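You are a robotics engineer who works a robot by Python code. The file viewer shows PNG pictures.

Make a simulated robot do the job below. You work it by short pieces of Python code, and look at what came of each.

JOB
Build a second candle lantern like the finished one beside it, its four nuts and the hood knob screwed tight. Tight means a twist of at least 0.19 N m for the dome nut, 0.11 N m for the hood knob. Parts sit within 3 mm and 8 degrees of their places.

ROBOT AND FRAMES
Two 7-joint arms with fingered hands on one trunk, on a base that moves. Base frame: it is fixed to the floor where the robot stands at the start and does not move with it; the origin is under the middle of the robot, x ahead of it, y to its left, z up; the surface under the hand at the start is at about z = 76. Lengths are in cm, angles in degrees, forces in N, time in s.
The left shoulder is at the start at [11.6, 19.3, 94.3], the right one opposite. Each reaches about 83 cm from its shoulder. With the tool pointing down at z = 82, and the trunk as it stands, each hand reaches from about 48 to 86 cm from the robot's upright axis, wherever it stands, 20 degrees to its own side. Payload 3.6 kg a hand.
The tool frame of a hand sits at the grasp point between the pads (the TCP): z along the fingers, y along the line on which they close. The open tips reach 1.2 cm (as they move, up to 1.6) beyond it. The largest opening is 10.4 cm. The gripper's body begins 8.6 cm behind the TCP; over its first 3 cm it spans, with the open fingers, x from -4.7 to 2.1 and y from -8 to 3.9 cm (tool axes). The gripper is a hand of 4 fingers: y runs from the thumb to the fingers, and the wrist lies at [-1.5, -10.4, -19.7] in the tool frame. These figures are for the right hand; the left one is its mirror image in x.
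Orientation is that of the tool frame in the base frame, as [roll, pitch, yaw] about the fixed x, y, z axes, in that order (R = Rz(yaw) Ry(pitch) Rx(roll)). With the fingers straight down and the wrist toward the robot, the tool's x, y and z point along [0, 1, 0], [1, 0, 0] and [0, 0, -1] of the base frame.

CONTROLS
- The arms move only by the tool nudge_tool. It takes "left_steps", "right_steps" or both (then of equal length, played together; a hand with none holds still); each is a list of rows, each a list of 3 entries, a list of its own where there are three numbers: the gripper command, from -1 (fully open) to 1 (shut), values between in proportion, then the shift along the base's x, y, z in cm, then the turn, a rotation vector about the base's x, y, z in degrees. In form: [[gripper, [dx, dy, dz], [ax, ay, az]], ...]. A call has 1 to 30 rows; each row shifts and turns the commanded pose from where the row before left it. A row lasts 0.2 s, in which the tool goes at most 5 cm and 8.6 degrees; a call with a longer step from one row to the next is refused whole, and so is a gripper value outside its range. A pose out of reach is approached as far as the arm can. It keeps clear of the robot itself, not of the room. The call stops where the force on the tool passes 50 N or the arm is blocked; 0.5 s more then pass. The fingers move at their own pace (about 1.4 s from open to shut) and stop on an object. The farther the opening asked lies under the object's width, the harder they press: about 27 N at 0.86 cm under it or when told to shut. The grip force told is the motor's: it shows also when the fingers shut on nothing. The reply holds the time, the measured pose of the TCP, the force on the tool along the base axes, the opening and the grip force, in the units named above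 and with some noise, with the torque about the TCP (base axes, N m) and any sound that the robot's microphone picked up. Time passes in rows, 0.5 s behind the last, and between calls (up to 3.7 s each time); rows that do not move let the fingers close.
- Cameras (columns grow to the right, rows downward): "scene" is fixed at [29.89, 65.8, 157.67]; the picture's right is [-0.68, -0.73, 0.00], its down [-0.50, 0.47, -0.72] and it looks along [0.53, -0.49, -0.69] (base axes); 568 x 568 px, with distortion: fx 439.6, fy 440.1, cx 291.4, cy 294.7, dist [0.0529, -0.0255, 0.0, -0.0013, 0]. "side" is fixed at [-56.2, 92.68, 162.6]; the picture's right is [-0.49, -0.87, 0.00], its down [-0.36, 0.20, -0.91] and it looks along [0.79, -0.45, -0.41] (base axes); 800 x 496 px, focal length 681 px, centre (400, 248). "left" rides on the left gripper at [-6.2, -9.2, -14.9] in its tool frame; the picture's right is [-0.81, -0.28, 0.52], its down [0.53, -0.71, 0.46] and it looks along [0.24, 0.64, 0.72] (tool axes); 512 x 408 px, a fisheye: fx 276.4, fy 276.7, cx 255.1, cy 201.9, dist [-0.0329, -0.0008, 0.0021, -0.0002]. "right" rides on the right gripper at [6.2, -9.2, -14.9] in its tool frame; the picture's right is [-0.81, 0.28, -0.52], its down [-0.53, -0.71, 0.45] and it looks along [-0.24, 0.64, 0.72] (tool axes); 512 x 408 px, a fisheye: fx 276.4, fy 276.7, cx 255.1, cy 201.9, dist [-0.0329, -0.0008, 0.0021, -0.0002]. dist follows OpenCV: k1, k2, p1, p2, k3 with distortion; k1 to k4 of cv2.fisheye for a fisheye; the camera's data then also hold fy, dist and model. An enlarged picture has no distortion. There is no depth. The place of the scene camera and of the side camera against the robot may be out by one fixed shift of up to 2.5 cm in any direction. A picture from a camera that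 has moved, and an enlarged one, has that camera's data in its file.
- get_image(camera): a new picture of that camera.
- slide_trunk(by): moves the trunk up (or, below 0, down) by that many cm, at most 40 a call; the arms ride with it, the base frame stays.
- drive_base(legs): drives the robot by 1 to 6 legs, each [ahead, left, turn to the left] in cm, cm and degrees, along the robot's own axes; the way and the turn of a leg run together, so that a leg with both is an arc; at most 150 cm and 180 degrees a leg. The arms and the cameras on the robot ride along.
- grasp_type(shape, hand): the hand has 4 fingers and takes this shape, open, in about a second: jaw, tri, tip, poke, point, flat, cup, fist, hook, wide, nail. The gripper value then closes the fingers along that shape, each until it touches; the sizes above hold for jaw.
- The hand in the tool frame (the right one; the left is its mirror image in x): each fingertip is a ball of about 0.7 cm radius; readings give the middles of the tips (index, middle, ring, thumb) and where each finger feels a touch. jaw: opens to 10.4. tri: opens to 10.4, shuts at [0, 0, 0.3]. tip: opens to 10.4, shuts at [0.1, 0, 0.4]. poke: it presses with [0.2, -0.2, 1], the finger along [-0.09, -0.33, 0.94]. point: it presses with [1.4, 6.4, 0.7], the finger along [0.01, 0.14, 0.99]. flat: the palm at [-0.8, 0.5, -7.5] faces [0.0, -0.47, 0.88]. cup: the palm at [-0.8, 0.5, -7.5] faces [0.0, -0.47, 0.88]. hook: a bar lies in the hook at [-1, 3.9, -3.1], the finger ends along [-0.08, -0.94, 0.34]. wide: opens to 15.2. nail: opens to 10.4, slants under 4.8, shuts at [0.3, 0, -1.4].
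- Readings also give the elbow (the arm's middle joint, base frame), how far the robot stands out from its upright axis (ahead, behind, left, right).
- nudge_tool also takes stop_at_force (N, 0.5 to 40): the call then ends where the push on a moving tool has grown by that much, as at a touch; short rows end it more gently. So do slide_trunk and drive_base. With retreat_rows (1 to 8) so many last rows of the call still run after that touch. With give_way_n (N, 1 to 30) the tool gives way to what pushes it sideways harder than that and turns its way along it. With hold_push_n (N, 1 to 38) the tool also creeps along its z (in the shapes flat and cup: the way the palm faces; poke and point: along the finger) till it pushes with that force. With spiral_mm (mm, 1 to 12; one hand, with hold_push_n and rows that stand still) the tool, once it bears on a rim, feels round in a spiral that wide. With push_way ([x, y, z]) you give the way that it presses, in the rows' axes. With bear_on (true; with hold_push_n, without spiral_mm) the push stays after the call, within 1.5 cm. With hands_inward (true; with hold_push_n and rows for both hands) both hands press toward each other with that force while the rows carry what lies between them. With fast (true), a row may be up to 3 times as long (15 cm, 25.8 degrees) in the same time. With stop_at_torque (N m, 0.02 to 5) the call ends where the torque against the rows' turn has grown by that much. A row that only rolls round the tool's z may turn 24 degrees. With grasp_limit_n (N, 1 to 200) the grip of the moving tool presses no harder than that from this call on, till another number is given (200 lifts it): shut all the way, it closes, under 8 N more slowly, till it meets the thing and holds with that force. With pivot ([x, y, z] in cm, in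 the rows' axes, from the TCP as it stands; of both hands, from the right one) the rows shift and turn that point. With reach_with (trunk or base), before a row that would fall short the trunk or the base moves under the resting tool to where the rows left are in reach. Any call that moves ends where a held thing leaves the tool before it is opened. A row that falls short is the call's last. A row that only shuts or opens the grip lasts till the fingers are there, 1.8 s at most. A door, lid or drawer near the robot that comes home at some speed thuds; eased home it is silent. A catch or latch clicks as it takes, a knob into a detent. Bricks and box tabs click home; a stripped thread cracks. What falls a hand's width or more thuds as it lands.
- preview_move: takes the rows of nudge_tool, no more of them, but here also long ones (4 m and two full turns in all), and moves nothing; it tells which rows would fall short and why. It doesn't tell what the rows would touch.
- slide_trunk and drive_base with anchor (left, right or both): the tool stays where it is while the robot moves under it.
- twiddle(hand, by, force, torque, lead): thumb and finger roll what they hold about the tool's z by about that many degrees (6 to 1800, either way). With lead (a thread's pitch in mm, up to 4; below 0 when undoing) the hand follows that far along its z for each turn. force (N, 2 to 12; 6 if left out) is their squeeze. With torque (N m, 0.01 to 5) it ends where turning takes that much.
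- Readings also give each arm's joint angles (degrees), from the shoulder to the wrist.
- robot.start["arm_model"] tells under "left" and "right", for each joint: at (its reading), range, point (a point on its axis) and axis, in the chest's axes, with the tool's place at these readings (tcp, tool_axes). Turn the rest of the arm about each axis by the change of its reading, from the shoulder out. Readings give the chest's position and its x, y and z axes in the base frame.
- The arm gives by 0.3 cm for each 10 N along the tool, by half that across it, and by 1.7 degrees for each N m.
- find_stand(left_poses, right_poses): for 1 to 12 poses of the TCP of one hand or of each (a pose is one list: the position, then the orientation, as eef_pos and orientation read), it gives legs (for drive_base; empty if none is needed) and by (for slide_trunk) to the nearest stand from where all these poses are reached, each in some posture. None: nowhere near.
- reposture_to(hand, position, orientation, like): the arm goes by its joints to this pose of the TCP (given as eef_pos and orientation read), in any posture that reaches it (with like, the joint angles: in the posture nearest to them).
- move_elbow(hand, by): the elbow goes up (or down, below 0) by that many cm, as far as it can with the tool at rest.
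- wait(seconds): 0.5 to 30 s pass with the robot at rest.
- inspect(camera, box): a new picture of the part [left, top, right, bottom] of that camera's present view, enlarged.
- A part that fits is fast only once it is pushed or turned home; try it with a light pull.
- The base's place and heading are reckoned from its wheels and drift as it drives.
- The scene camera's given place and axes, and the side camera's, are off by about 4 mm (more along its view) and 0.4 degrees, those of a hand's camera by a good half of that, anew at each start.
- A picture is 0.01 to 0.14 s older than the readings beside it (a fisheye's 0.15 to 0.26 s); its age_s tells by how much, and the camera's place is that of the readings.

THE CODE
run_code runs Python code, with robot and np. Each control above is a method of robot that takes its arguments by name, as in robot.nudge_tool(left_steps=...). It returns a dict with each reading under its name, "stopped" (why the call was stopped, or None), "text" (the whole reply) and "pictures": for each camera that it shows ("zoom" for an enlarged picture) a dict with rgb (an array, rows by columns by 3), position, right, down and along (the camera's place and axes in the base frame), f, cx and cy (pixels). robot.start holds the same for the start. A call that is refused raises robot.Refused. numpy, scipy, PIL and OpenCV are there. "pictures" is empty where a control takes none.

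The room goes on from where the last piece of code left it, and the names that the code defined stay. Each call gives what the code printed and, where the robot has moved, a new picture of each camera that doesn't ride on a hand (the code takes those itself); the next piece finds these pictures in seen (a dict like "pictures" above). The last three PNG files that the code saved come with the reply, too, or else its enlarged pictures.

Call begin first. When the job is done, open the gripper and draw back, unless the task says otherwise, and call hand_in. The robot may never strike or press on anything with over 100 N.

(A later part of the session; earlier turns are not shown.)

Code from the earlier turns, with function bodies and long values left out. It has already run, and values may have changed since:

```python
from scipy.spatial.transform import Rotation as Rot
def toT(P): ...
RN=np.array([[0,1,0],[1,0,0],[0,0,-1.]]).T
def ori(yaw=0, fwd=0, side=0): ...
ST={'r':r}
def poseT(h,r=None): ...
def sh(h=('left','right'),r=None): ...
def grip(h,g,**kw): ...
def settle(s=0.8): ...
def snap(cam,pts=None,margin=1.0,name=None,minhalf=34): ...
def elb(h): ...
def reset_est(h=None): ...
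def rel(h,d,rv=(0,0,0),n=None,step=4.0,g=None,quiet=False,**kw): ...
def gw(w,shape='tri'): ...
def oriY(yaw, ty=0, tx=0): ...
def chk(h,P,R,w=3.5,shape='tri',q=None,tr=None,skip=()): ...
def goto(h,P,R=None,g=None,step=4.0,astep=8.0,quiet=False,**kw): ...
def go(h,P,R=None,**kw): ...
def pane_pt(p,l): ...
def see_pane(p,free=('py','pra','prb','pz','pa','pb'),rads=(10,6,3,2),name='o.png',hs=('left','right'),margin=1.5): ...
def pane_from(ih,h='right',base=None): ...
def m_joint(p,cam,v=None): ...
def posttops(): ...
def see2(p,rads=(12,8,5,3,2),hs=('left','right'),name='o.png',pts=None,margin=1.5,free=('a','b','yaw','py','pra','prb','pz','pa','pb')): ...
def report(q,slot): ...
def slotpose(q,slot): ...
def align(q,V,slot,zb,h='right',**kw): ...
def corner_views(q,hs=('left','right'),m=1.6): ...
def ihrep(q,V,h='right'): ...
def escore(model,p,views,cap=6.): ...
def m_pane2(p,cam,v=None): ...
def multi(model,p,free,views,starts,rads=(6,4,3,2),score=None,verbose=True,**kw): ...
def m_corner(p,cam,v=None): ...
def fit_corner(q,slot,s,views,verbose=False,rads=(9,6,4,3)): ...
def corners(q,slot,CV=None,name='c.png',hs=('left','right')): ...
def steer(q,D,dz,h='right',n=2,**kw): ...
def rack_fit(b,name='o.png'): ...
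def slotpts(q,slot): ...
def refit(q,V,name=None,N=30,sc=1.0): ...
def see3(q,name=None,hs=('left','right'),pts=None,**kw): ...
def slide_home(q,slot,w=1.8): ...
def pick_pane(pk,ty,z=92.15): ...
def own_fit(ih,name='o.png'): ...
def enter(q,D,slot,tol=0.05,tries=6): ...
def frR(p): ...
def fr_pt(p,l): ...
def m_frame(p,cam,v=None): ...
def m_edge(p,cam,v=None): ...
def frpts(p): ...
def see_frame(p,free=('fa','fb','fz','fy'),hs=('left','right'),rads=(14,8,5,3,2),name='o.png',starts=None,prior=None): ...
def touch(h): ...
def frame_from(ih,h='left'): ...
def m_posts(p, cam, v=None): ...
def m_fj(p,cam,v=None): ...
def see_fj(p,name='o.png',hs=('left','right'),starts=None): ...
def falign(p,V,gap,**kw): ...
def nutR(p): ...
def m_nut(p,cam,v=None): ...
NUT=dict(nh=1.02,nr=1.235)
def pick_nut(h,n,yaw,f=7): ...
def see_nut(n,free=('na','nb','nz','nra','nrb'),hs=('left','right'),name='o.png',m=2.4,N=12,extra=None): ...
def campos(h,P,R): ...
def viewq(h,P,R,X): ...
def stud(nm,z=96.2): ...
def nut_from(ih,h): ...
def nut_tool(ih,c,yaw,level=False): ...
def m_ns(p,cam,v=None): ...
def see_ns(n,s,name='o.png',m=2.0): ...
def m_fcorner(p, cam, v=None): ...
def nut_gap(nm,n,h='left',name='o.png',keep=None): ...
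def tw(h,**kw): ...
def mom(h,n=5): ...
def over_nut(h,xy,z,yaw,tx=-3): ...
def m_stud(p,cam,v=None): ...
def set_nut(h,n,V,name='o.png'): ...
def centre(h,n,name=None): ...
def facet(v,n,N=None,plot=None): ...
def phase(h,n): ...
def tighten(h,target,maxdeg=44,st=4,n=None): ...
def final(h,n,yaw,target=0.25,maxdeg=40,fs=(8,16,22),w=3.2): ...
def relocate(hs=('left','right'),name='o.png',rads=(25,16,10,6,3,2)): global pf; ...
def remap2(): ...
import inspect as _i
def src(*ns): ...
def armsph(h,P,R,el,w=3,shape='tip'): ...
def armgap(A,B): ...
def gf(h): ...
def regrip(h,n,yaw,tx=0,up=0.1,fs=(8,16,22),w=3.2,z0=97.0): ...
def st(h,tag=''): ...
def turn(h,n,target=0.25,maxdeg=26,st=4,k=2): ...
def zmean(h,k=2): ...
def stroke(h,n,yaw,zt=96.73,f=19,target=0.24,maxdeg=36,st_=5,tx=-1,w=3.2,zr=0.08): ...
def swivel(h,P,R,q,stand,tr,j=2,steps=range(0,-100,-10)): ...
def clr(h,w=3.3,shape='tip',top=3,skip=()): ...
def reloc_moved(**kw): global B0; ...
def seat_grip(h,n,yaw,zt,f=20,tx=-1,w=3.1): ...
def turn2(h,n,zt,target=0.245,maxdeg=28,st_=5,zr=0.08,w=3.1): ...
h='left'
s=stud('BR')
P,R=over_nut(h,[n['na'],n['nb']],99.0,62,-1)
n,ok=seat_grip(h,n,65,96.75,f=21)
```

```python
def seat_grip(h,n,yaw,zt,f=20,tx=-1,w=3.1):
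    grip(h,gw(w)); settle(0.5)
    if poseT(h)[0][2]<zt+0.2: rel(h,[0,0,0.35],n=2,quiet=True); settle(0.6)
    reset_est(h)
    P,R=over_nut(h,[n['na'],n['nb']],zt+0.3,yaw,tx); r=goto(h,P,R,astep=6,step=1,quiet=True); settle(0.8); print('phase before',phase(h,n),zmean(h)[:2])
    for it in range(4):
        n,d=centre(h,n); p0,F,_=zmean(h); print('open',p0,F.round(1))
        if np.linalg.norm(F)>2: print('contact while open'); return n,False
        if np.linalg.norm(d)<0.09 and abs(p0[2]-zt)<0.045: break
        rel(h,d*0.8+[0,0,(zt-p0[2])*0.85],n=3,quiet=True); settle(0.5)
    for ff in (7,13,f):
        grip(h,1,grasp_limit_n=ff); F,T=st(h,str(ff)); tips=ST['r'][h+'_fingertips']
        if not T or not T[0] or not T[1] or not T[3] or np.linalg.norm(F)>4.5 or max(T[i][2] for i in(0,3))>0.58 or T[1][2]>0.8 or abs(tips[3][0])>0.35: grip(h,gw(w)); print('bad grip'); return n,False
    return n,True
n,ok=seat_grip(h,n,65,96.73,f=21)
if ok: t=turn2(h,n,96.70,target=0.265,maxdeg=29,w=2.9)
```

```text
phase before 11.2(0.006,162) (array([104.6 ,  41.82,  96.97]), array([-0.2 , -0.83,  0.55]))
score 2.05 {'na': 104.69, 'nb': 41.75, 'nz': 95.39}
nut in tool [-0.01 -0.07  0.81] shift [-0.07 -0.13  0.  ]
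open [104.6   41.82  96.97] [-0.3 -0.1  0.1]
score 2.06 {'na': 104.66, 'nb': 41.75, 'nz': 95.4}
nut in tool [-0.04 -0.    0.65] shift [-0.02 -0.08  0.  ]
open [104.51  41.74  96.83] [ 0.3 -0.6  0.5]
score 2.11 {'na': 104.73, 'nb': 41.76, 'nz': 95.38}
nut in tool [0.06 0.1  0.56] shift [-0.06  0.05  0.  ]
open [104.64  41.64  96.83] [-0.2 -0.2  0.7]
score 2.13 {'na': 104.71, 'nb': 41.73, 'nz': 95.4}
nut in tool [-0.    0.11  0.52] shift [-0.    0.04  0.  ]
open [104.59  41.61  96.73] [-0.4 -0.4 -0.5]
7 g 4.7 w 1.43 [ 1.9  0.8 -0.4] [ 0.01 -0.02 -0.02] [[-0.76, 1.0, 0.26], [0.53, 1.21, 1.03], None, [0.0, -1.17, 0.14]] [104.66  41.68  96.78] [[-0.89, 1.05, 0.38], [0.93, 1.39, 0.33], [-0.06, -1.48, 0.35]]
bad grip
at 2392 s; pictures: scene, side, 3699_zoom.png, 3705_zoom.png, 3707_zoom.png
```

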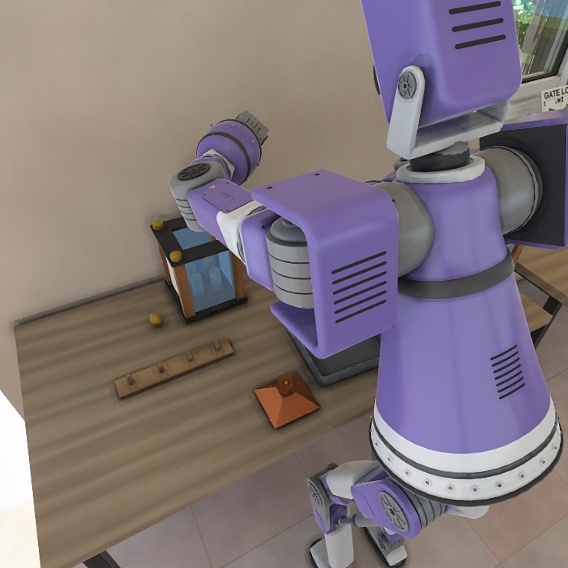

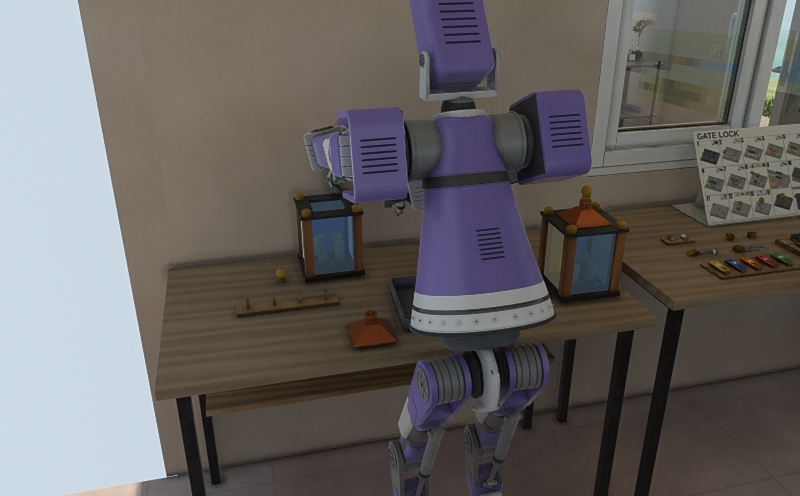

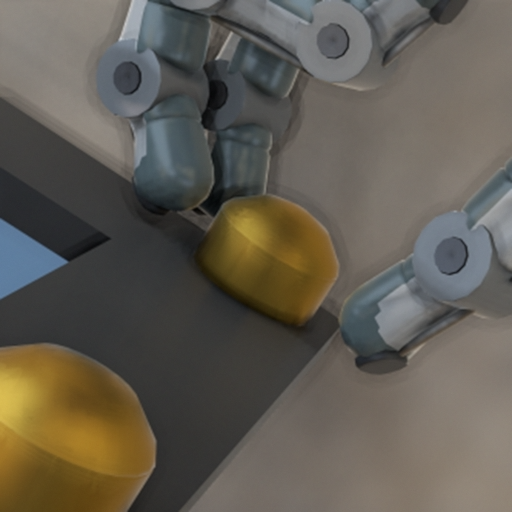

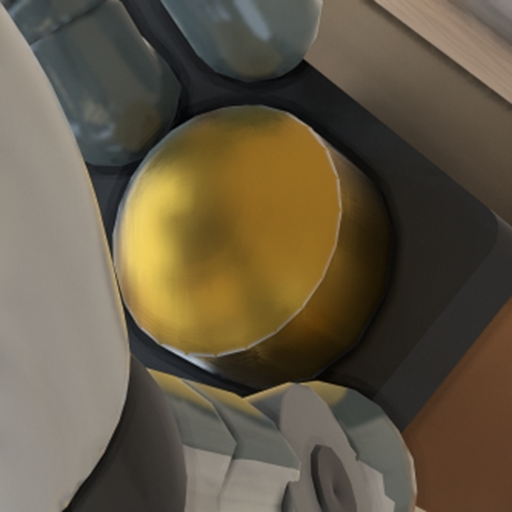

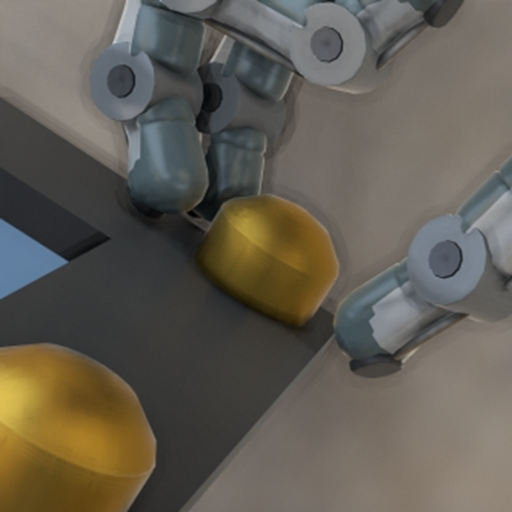

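```python
print(zmean(h)); rel(h,[0,0,0.05],n=1,quiet=True); print(zmean(h))
grip(h,1,grasp_limit_n=7); F,T=st(h,'7')
v=snap('right',[stud('BR',96.0)],2.2,name='a.png'); v=snap('left',[stud('BR',96.0)],2.2,name='b.png')
```

```text
(array([104.66,  41.66,  96.63]), array([0.25, 0.43, 0.5 ]), array([ 0.02, -0.01,  0.01]))
(array([104.66,  41.65,  96.63]), array([ 0.2 , -0.16, -0.2 ]), array([ 0.01, -0.02,  0.02]))
7 g 7.3 w 1.85 [-0.2  0.8 -0.3] [-0.    0.01 -0.  ] [[-0.53, 1.05, 0.37], [0.62, 1.21, 0.27], None, [-0.11, -1.12, 0.08]] [104.67  41.68  96.59] [[-0.83, 1.47, 0.36], [0.92, 1.49, 0.43], [-0.1, -1.75, 0.31]]
at 2397 s; pictures: scene, side, a.png, b.png
```

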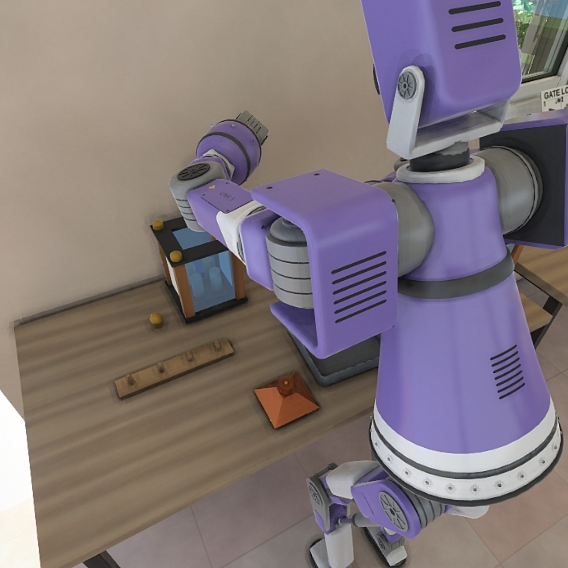

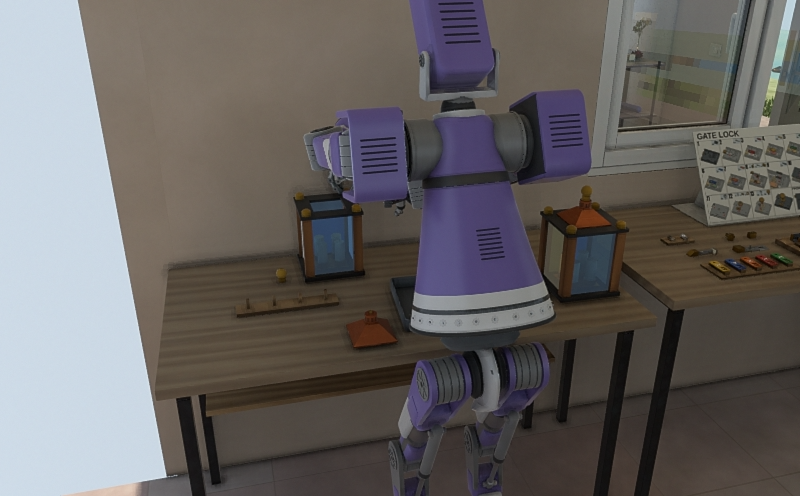

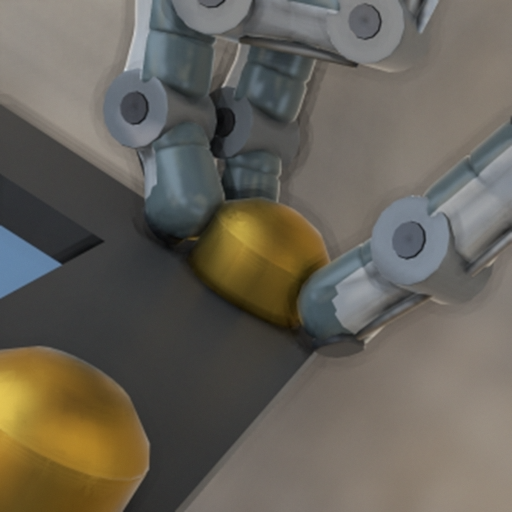

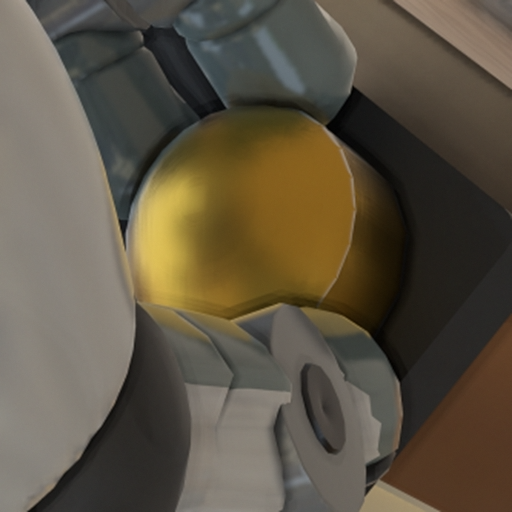

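```python
ok=True
for ff in (14,21):
    grip(h,1,grasp_limit_n=ff); F,T=st(h,str(ff))
    if not T or not T[0] or not T[1] or np.linalg.norm(F)>4.5: ok=False; grip(h,gw(3.1)); break
if ok: t=turn2(h,n,96.68,target=0.265,maxdeg=29,w=2.9)
```

```text
14 g 13.8 w 1.77 [-1.9  2.5 -0.1] [ 0.02 -0.01  0.  ] [[-0.6, 1.05, 0.31], [0.58, 1.28, 0.25], None, [-0.03, -1.27, 0.12]] [104.66  41.65  96.59] [[-0.83, 1.47, 0.36], [0.83, 1.48, 0.34], [0.01, -1.72, 0.19]]
21 g 21.3 w 1.55 [ 0.3  0.1 -0. ] [ 0.02 -0.05 -0.08] [[-0.59, 1.08, 0.35], [0.68, 1.23, 0.42], None, [0.0, -1.16, 0.07]] [104.58  41.64  96.61] [[-0.95, 1.44, 0.41], [1.02, 1.47, 0.42], [0.02, -1.59, 0.23]]
5 deg  Mz 0.040 (0.00) F [-1.7  0.2 -0.4] g 21.3 dp [-0.04  0.05 -0.09] [[-0.73, 1.01, 0.15], [0.65, 1.09, 0.51], [-0.13, -1.21, 0.04]] th [-0.09, -1.64, 0.18] ph 6.5(0.006,87)  []
10 deg  Mz 0.115 (0.13) F [-1.7  0.7 -0.2] g 21.4 dp [-0.08  0.05 -0.09] [[-0.64, 1.0, 0.2], [0.75, 1.13, 0.51], [-0.09, -1.22, 0.07]] th [-0.16, -1.68, 0.24] ph 10.2(0.009,83)  []
15 deg  Mz 0.160 (0.19) F [-1.9  0.2 -2.6] g 21.4 dp [-0.05  0.03 -0.06] [[-0.65, 0.98, 0.15], [0.79, 1.16, 0.3], [-0.1, -1.19, 0.11]] th [-0.07, -1.57, 0.18] ph 11.5(0.008,82)  []
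20 deg  Mz 0.190 (0.21) F [ 1.8 -2.2 -0.1] g 21.2 dp [ 0.13 -0.05 -0.05] [[-0.64, 0.92, 0.39], [0.75, 1.11, 0.4], [-0.05, -1.19, 0.11]] th [-0.15, -1.52, 0.31] ph 13.2(0.002,79)  []
25 deg  Mz -0.010 (0.18) F [ 0.5 -2.6  0.3] g 21.2 dp [ 0.11 -0.14 -0.03] [[-0.77, 0.85, 0.64], [0.5, 1.16, 1.22], [0.02, -1.17, 0.18]] th [-0.08, -1.28, 0.15] ph 6.2(0.002,52)  []
released, phase 10.8(0.004,149)
at 2413 s; pictures: scene, side, 3755_zoom.png, 3760_zoom.png, 3764_zoom.png
```

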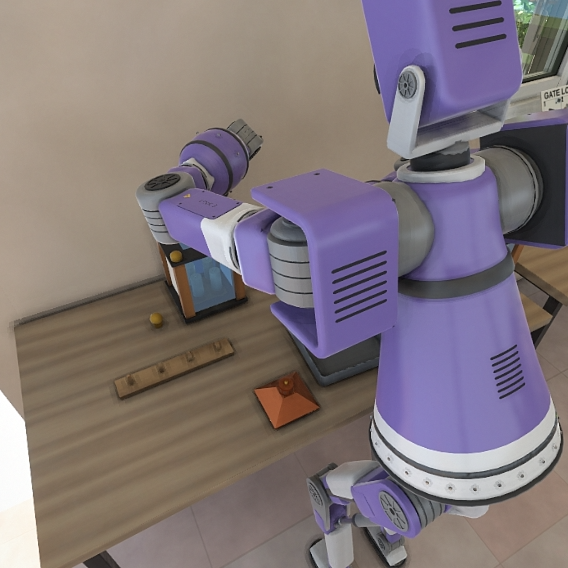

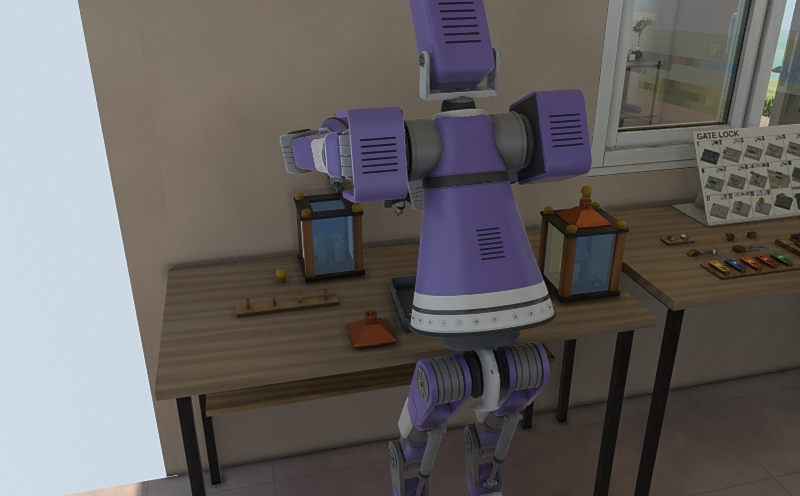

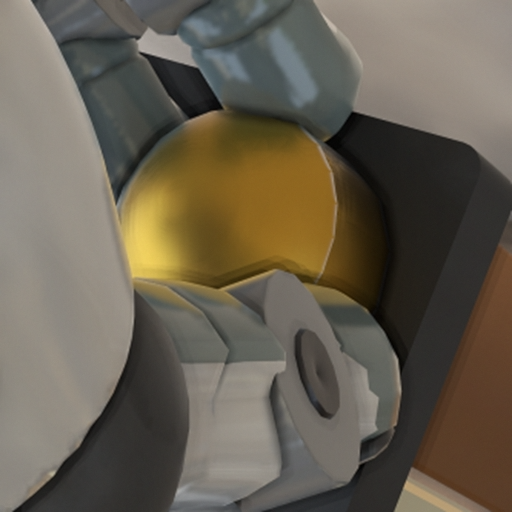

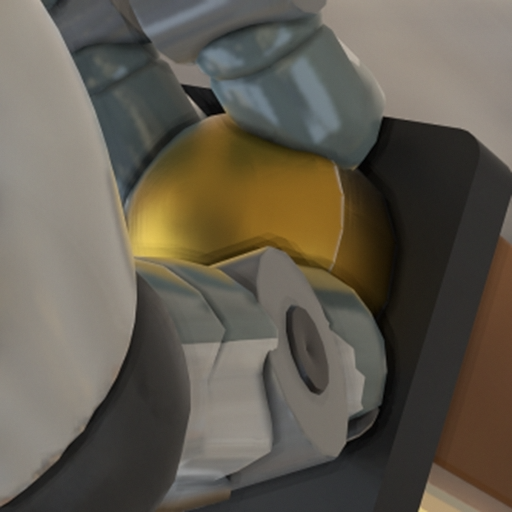

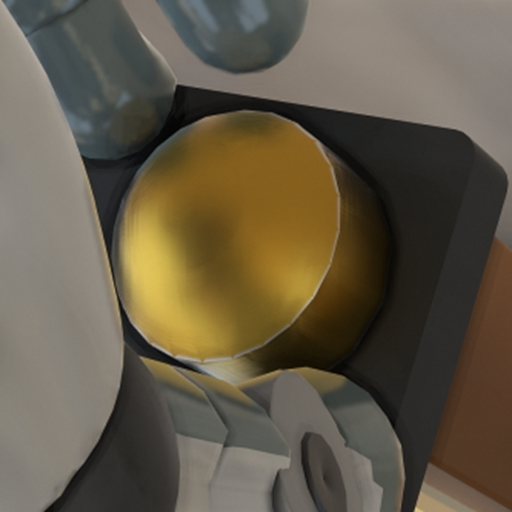

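```python
def quick(h,n,target=0.27,deg=27,w=3.0,rowdeg=3):
    p0,F,M0=zmean(h); y0=np.degrees(Rot.from_matrix(poseT(h)[1]@RN.T).as_rotvec())[2]
    r=rel(h,[0,0,0],[0,0,-deg],n=int(deg/rowdeg),quiet=True,stop_at_torque=float(target-M0[2])); m0=toT(r[h+'_moment'])
    y1=np.degrees(Rot.from_matrix(poseT(h)[1]@RN.T).as_rotvec())[2]
    print('M0',M0.round(2),'stop:',r['stopped'],'turned %.1f'%(y0-y1),'M',m0.round(2),touch(h),[l for l in r['text'].split('\n') if 'sound' in l or 'heard' in l])
    for i in range(2):
        p,F,M=zmean(h); T=touch(h); print('  Mz %.3f'%M[2],F.round(1),(p-p0).round(2),'g',gf(h),T and [T[i] for i in(0,1,3)],[ST['r'][h+'_fingertips'][i] for i in(0,1,3)])
    return M[2]
def release(h,n,w=3.0):
    grip(h,gw(w)); settle(0.6); print('released, phase',phase(h,n),phase(h,n))
grip(h,gw(3.1)); grip(h,gw(3.1),grasp_limit_n=7)
n,ok=seat_grip(h,n,65,96.70,f=20)
if ok: t=quick(h,n); release(h,n)
```

```text
phase before 9.8(0.005,162) (array([104.69,  41.84,  96.94]), array([-0.28,  0.49, -0.2 ]))
score 2.06 {'na': 104.7, 'nb': 41.76, 'nz': 95.33}
nut in tool [ 0.04 -0.12  0.79] shift [-0.13 -0.15  0.  ]
open [104.69  41.84  96.94] [-0.1  0.   0.2]
score 2.07 {'na': 104.72, 'nb': 41.73, 'nz': 95.32}
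nut in tool [0.01 0.07 0.53] shift [-0.03  0.    0.  ]
open [104.57  41.66  96.63] [0.1 0.2 0. ]
score 2.11 {'na': 104.67, 'nb': 41.74, 'nz': 95.34}
nut in tool [-0.    0.05  0.6 ] shift [-0.03 -0.02  0.  ]
open [104.57  41.65  96.79] [ 0.3 -0.2  0.2]
score 2.14 {'na': 104.69, 'nb': 41.72, 'nz': 95.36}
nut in tool [0.02 0.09 0.57] shift [-0.04  0.03  0.  ]
open [104.64  41.56  96.68] [-0.2  0.3  0.2]
7 g 5.2 w 1.81 [ 1.4  1.3 -0.2] [0.02 0.01 0.  ] [[-0.46, 1.14, 0.34], [0.48, 1.24, 0.45], None, [0.03, -1.08, 0.21]] [104.62  41.56  96.68] [[-0.88, 1.57, 0.48], [0.83, 1.63, 0.4], [-0.03, -1.68, 0.3]]
13 g 9.8 w 1.9 [ 0.4  0.9 -0.4] [-0.01  0.01 -0.02] [[-0.61, 1.18, 0.29], [0.64, 1.21, 0.32], None, [-0.01, -1.1, 0.06]] [104.64  41.64  96.68] [[-0.88, 1.57, 0.48], [0.9, 1.61, 0.43], [-0.05, -1.59, 0.17]]
20 g 20.1 w 1.63 [2.7 0.3 0.3] [ 0.    0.   -0.02] [[-0.7, 1.2, 0.24], [0.75, 1.21, 0.3], None, [-0.02, -1.09, 0.12]] [104.6   41.61  96.65] [[-0.92, 1.51, 0.38], [1.04, 1.5, 0.39], [0.0, -1.53, 0.19]]
M0 [-0.    0.01  0.  ] stop: None turned 26.3 M [0.2  0.04 0.2 ] [[-0.75, 1.2, 0.3], [0.58, 0.86, 1.01], None, [-0.51, -1.15, 0.12]] []
  Mz 0.240 [-5.2  3.7  0.4] [-0.28  0.28 -0.07] g 19.8 [[-0.83, 1.21, 0.27], [0.68, 0.86, 1.06], [-0.46, -1.05, 0.14]] [[-0.93, 1.32, 0.38], [1.01, 1.14, 0.38], [-0.47, -1.34, 0.17]]
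  Mz 0.200 [-4.3  3.7  0.4] [-0.28  0.27  0.01] g 19.6 [[-0.79, 1.13, 0.32], [0.71, 0.96, 1.13], [-0.21, -1.09, 0.23]] [[-0.9, 1.2, 0.36], [1.15, 1.19, 0.28], [-0.17, -1.32, 0.32]]
released, phase 7.2(0.005,154) 7.5(0.005,156)
at 2442 s; pictures: scene, side, 3806_zoom.png, 3828_zoom.png, 3830_zoom.png
```

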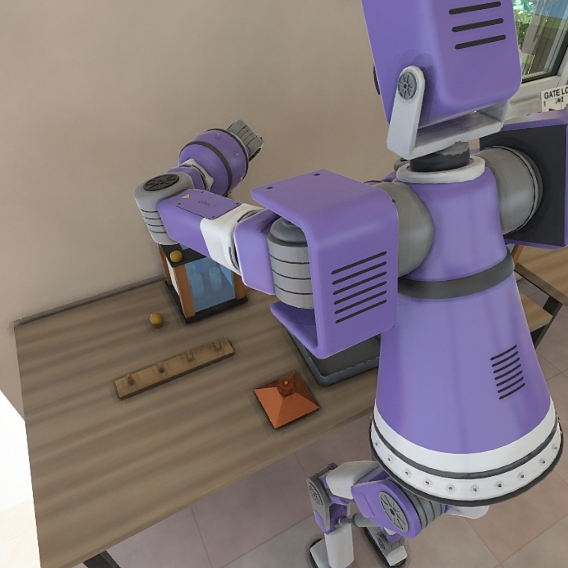

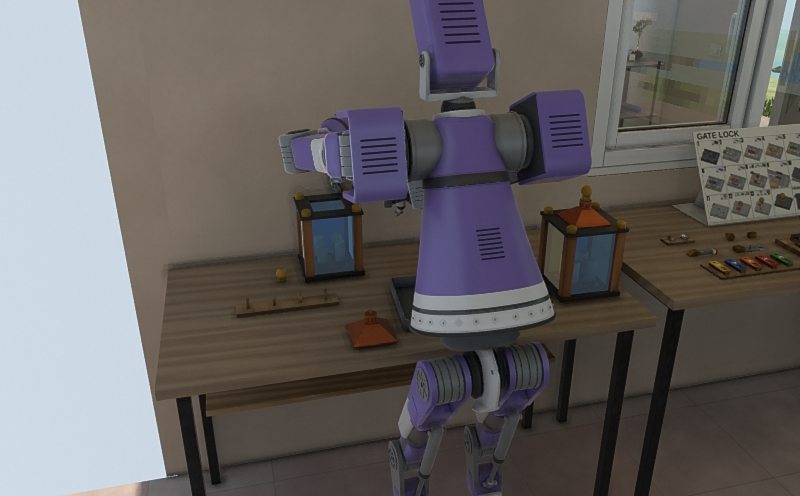

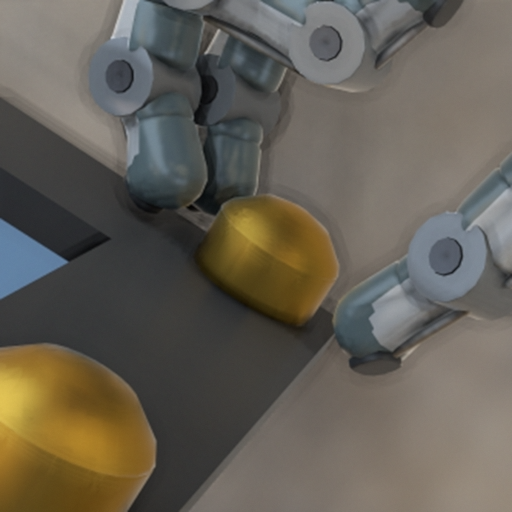

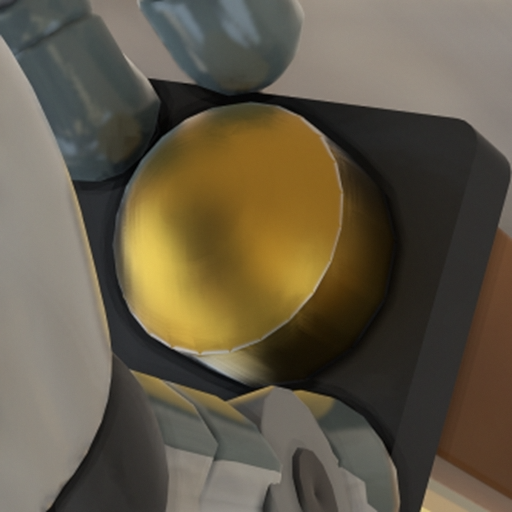

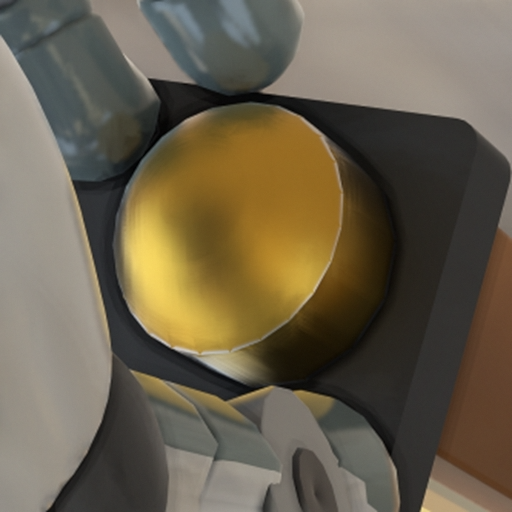

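```python
grip(h,gw(3.1),grasp_limit_n=7)
n,ok=seat_grip(h,n,66,96.75,f=23,tx=-1)
if ok: t=quick(h,n,deg=27); release(h,n)
```

```text
phase before 7.2(0.005,164) (array([104.61,  41.69,  97.07]), array([ 0.2 , -0.36, -0.4 ]))
score 2.00 {'na': 104.73, 'nb': 41.74, 'nz': 95.39}
nut in tool [-0.02  0.04  0.9 ] shift [-0.02 -0.03  0.  ]
open [104.61  41.69  97.07] [0.  0.1 0.4]
score 2.03 {'na': 104.73, 'nb': 41.77, 'nz': 95.39}
nut in tool [-0.04  0.01  0.6 ] shift [-0.01 -0.07  0.  ]
open [104.65  41.75  96.86] [-0.2 -0.3  0.2]
score 2.13 {'na': 104.76, 'nb': 41.73, 'nz': 95.39}
nut in tool [0.06 0.13 0.55] shift [-0.05  0.08  0.  ]
open [104.74  41.57  96.65] [ 0.3  0.8 -0.4]
score 2.16 {'na': 104.69, 'nb': 41.75, 'nz': 95.4}
nut in tool [-0.04  0.13  0.63] shift [0.04 0.04 0.  ]
open [104.57  41.62  96.78] [ 0.3 -0.   0.4]
7 g 7.0 w 1.98 [1.  0.6 0.2] [ 0.01  0.   -0.  ] [[-0.65, 1.2, 0.32], [0.59, 1.28, 0.43], None, [0.01, -1.13, 0.28]] [104.59  41.63  96.76] [[-1.02, 1.65, 0.44], [0.88, 1.69, 0.39], [-0.02, -1.61, 0.31]]
13 g 9.3 w 1.97 [0.6 0.4 0.3] [-0.    0.03  0.04] [[-0.76, 1.21, 0.37], [0.63, 1.29, 0.38], None, [0.06, -1.11, 0.29]] [104.59  41.63  96.75] [[-0.97, 1.55, 0.37], [0.81, 1.66, 0.3], [-0.16, -1.6, 0.26]]
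23 g 16.0 w 1.76 [1.1 0.7 0.6] [ 0.    0.   -0.01] [[-0.74, 1.22, 0.41], [0.75, 1.22, 0.39], None, [-0.03, -1.03, 0.33]] [104.61  41.62  96.77] [[-0.88, 1.54, 0.4], [0.84, 1.71, 0.32], [0.03, -1.59, 0.29]]
M0 [-0.02  0.01 -0.02] stop: None turned 27.0 M [ 0.02 -0.04  0.06] [[-0.54, 1.05, 0.85], [0.6, 1.27, 1.0], None, [-0.09, -0.82, 0.77]] []
  Mz 0.060 [ 1.  -2.7  8.4] [ 0.04 -0.12  0.59] g 22.6 [[-0.49, 1.0, 0.93], [0.65, 1.28, 1.01], [-0.09, -0.83, 0.74]] [[-0.82, 1.03, 0.26], [0.85, 1.51, 0.28], [-0.42, -0.92, 0.07]]
  Mz 0.070 [ 0.3 -2.1  9. ] [ 0.04 -0.12  0.59] g 22.8 [[-0.56, 0.98, 0.92], [0.65, 1.29, 1.05], [-0.13, -0.86, 0.7]] [[-0.82, 1.03, 0.26], [0.85, 1.51, 0.28], [-0.42, -0.92, 0.07]]
released, phase 7.2(0.008,151) 7.0(0.008,147)
at 2470 s; pictures: scene, side, 3871_zoom.png, 3893_zoom.png, 3895_zoom.png
```

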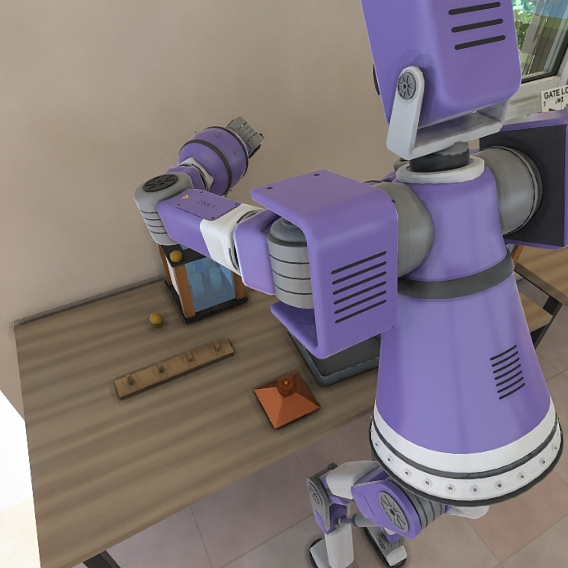

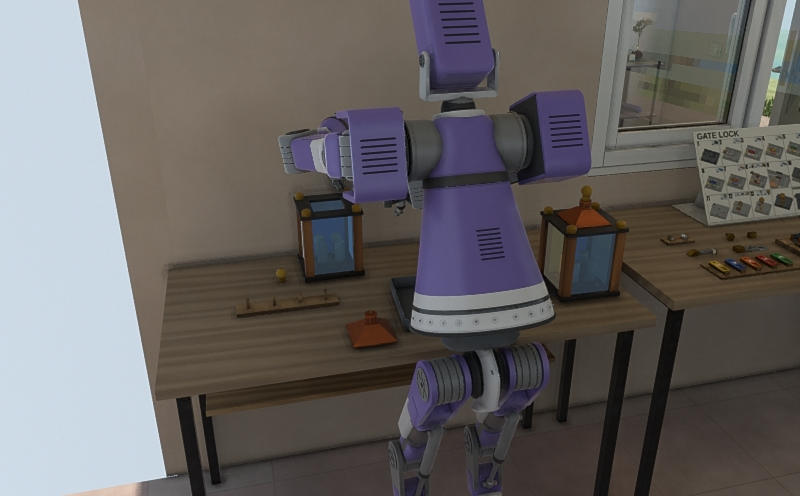

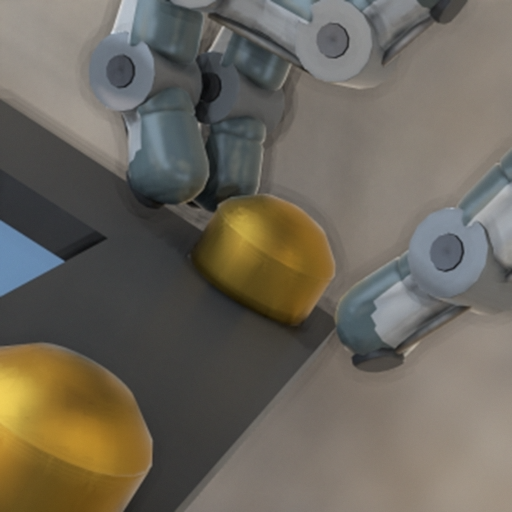

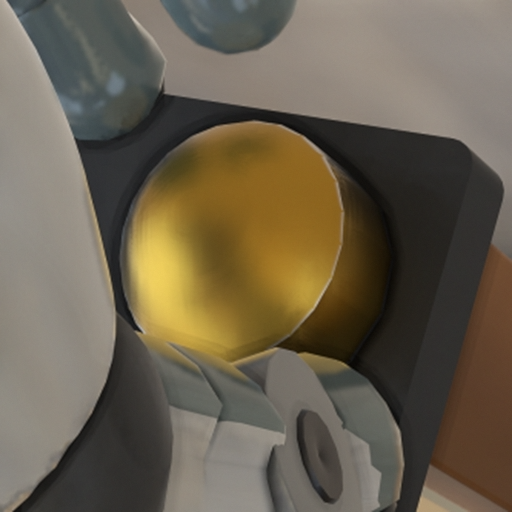

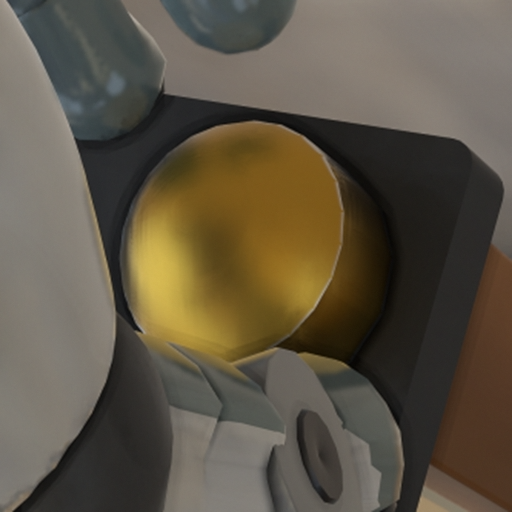

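```python
grip(h,gw(3.1),grasp_limit_n=7)
n,ok=seat_grip(h,n,66,96.63,f=22,tx=-1.5)
if ok and gf(h)>19: t=quick(h,n,deg=27)
release(h,n)
```

```text
phase before 7.2(0.004,158) (array([104.61,  41.83,  96.5 ]), array([0.13, 0.5 , 4.75]))
score 1.99 {'na': 104.7, 'nb': 41.67, 'nz': 95.41}
nut in tool [-0.23 -0.17  0.29] shift [ 0.09 -0.31  0.  ]
open [104.61  41.83  96.5 ] [0.3 1.3 4.4]
contact while open
released, phase 6.8(0.004,160) 6.8(0.004,160)
at 2477 s; pictures: scene, side, 3910_zoom.png, 3916_zoom.png, 3918_zoom.png
```

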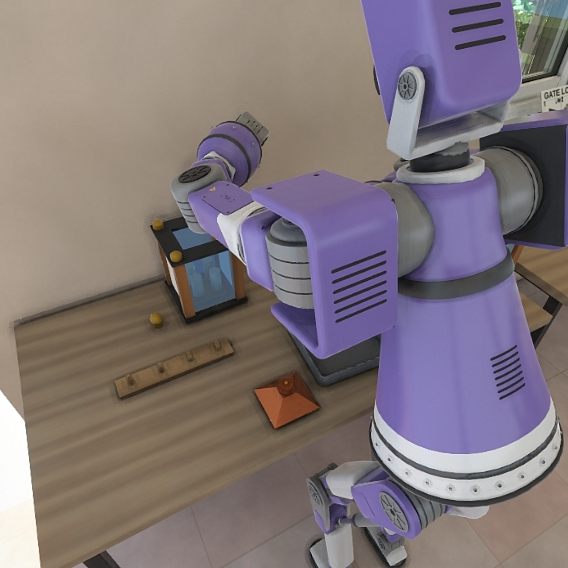

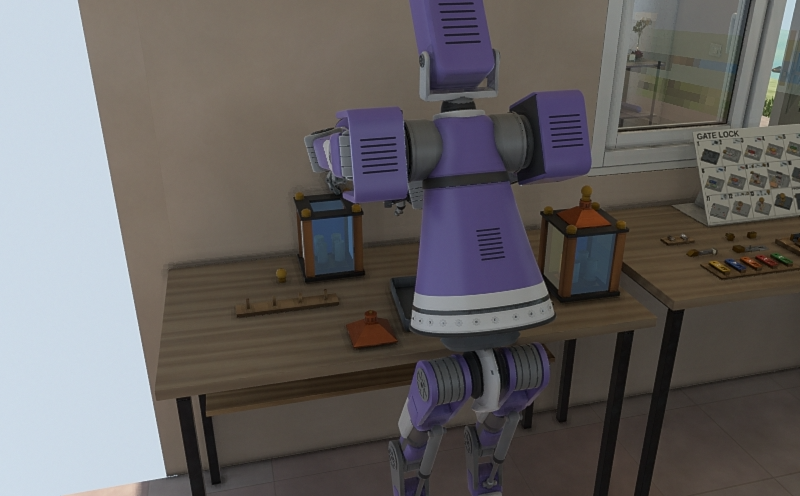

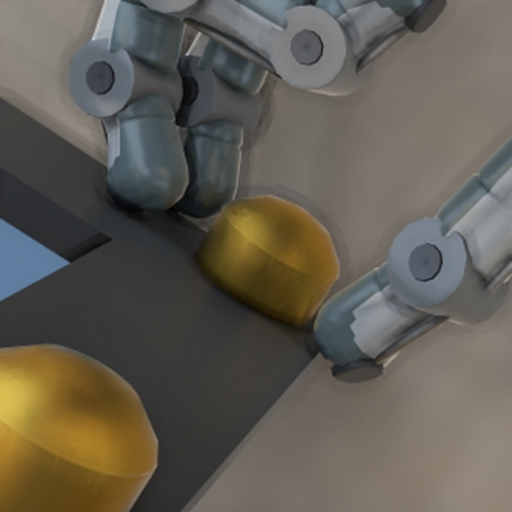

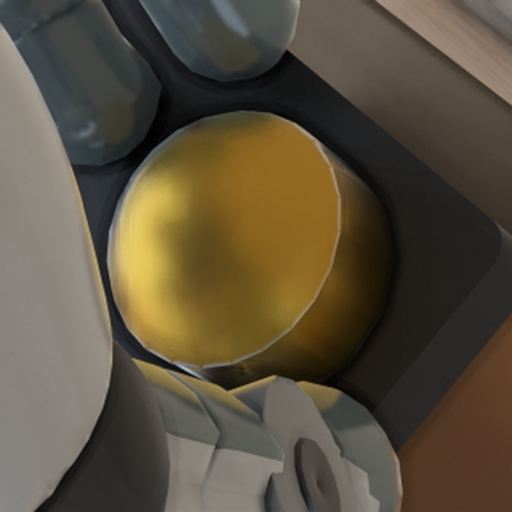

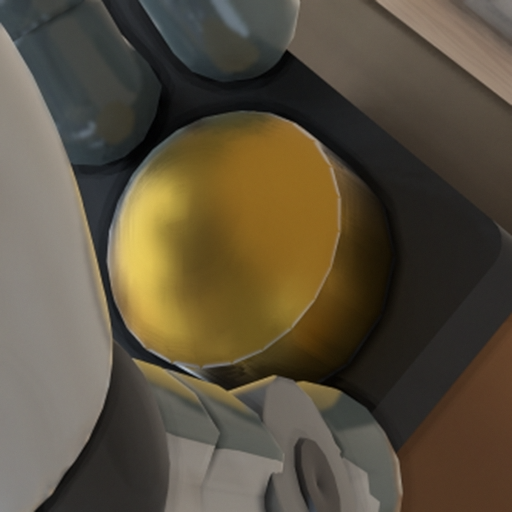

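```python
n,ok=seat_grip(h,n,66,96.63,f=22,tx=-1.5)
if ok and gf(h)>19: t=quick(h,n,deg=27)
release(h,n)
```

```text
phase before 6.8(0.005,156) (array([104.58,  41.77,  96.91]), array([0.37, 0.15, 0.25]))
score 1.97 {'na': 104.65, 'nb': 41.73, 'nz': 95.42}
nut in tool [ 0.   -0.03  0.71] shift [-0.06 -0.1   0.  ]
open [104.58  41.77  96.91] [ 0.  -0.6 -0.5]
score 2.07 {'na': 104.78, 'nb': 41.72, 'nz': 95.41}
nut in tool [-0.01  0.06  0.5 ] shift [-0.02 -0.01  0.  ]
open [104.78  41.71  96.7 ] [-0.1 -0.3  0. ]
score 2.15 {'na': 104.68, 'nb': 41.64, 'nz': 95.39}
nut in tool [-0.03  0.14  0.36] shift [0.03 0.05 0.  ]
open [104.59  41.55  96.57] [-0.4  0.5 -0.2]
score 2.15 {'na': 104.74, 'nb': 41.7, 'nz': 95.4}
nut in tool [-0.03  0.13  0.49] shift [0.03 0.04 0.  ]
open [104.67  41.63  96.67] [-0.6  0.5 -0.4]
7 g 6.2 w 1.94 [ 0.3  1.2 -0. ] [-0.  0. -0.] [[-0.58, 1.2, 0.39], [0.62, 1.23, 0.23], None, [0.01, -1.1, 0.23]] [104.73  41.68  96.72] [[-0.84, 1.59, 0.39], [0.92, 1.67, 0.45], [-0.1, -1.62, 0.3]]
13 g 11.9 w 1.59 [0.8 0.2 0.1] [ 0.04 -0.02 -0.06] [[-0.46, 1.22, 0.44], [0.62, 1.2, 0.24], None, [-0.02, -1.16, 0.21]] [104.75  41.68  96.72] [[-0.87, 1.47, 0.42], [0.9, 1.65, 0.35], [0.0, -1.59, 0.31]]
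22 g 22.3 w 1.03 [-4.7 -4.4  3.6] [ 0.07  0.09 -0.08] [[-0.67, 1.14, 0.85], [0.81, 1.12, 0.98], None, [-0.1, -0.89, 0.06]] [104.61  41.52  96.5 ] [[-0.85, 1.11, 0.35], [1.11, 1.19, 0.4], [-0.19, -1.06, 0.21]]
bad grip
released, phase 11.8(0.006,153) 11.2(0.006,154)
at 2497 s; pictures: scene, side, 3958_zoom.png, 3974_zoom.png, 3976_zoom.png
```

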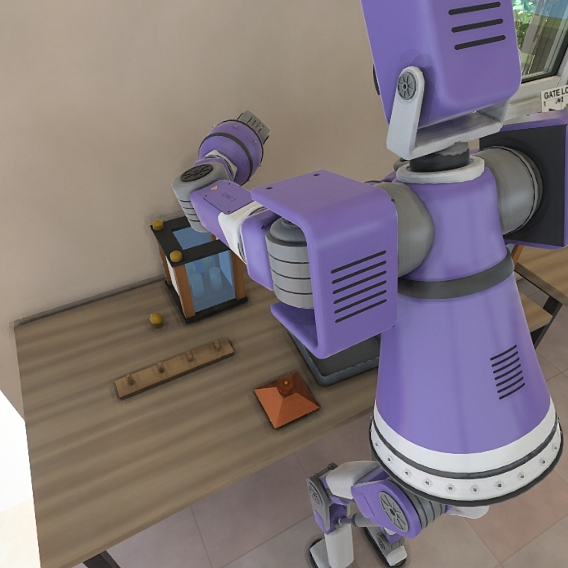

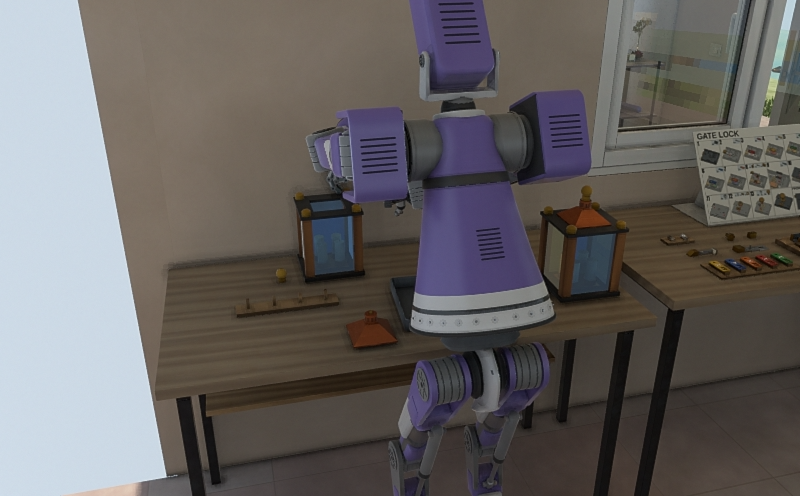

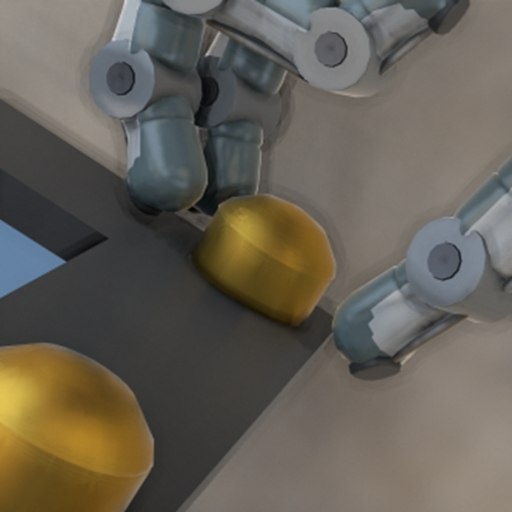

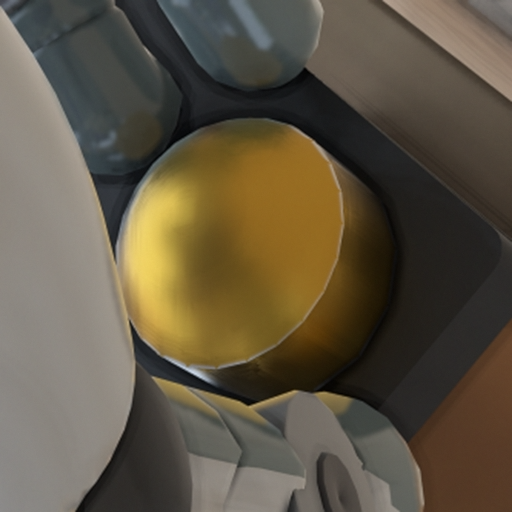

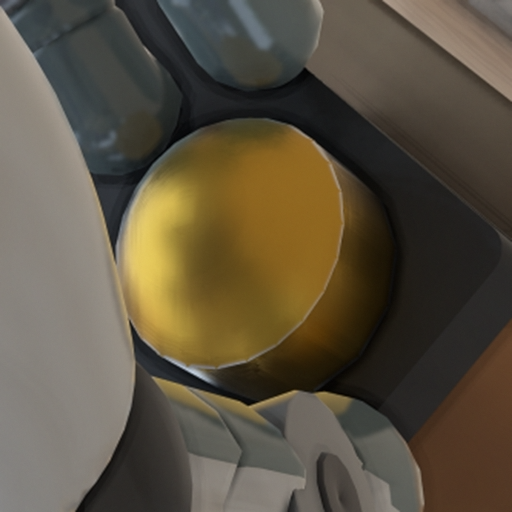

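```python
exec(_i.getsource(seat_grip).replace("for ff in (7,13,f):","for ff in (6,10,14,17,f):"))
grip(h,gw(3.1),grasp_limit_n=6)
n,ok=seat_grip(h,n,66,96.67,f=20,tx=-1)
if ok and gf(h)>17: t=turn2(h,n,96.66,target=0.265,maxdeg=28,st_=6,w=3.0)
else: release(h,n)
```

```text
phase before 11.5(0.005,163) (array([104.75,  41.75,  97.01]), array([-0.57,  0.01, -0.05]))
score 2.05 {'na': 104.72, 'nb': 41.75, 'nz': 95.41}
nut in tool [-0.01 -0.05  0.72] shift [-0.06 -0.11  0.  ]
open [104.75  41.76  97.01] [-0.2  0.4 -0.7]
score 2.06 {'na': 104.74, 'nb': 41.73, 'nz': 95.41}
nut in tool [ 0.   -0.02  0.52] shift [-0.06 -0.09  0.  ]
open [104.63  41.77  96.68] [-0.3  0.4  0. ]
score 2.10 {'na': 104.61, 'nb': 41.67, 'nz': 95.45}
nut in tool [-0.02  0.04  0.47] shift [-0.02 -0.04  0.  ]
open [104.59  41.57  96.72] [-0.3  0.2 -0.5]
score 2.14 {'na': 104.63, 'nb': 41.71, 'nz': 95.41}
nut in tool [-0.04  0.13  0.46] shift [0.03 0.04 0.  ]
open [104.42  41.57  96.69] [-0.1 -0.3 -0. ]
6 g 4.2 w 1.99 [0.8 1.1 0.4] [ 0.03  0.   -0.02] [[-0.52, 1.29, 0.45], [0.56, 1.34, 0.44], None, [0.0, -1.08, 0.21]] [104.44  41.61  96.67] [[-0.84, 1.67, 0.47], [0.99, 1.7, 0.45], [0.0, -1.69, 0.17]]
10 g 7.8 w 2.16 [-1.2  1.8 -0.7] [-0.   -0.   -0.01] [[-0.55, 1.2, 0.18], [0.5, 1.26, 0.38], None, [0.01, -1.06, 0.09]] [104.6   41.57  96.56] [[-0.88, 1.64, 0.3], [0.99, 1.7, 0.45], [0.0, -1.69, 0.17]]
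14 g 10.0 w 1.9 [-0.1  0.8  0.1] [0.01 0.02 0.  ] [[-0.66, 1.16, 0.32], [0.66, 1.18, 0.31], None, [0.03, -1.12, 0.13]] [104.6   41.57  96.57] [[-0.88, 1.57, 0.39], [0.85, 1.56, 0.37], [0.01, -1.56, 0.18]]
17 g 12.0 w 1.71 [ 0.3  0.7 -0.3] [ 0.03 -0.02 -0.04] [[-0.57, 1.22, 0.26], [0.64, 1.17, 0.21], None, [0.01, -1.08, 0.11]] [104.61  41.57  96.58] [[-0.88, 1.57, 0.39], [0.85, 1.56, 0.37], [0.0, -1.57, 0.36]]
20 g 14.2 w 1.7 [-0.1  1.2  0.2] [ 0.05 -0.    0.  ] [[-0.55, 1.24, 0.33], [0.64, 1.17, 0.25], None, [0.0, -1.17, 0.06]] [104.61  41.57  96.56] [[-0.91, 1.5, 0.37], [0.85, 1.56, 0.37], [0.0, -1.57, 0.36]]
released, phase 12.2(0.006,153) 11.5(0.006,154)
at 2522 s; pictures: scene, side, 4017_zoom.png, 4038_zoom.png, 4040_zoom.png
```

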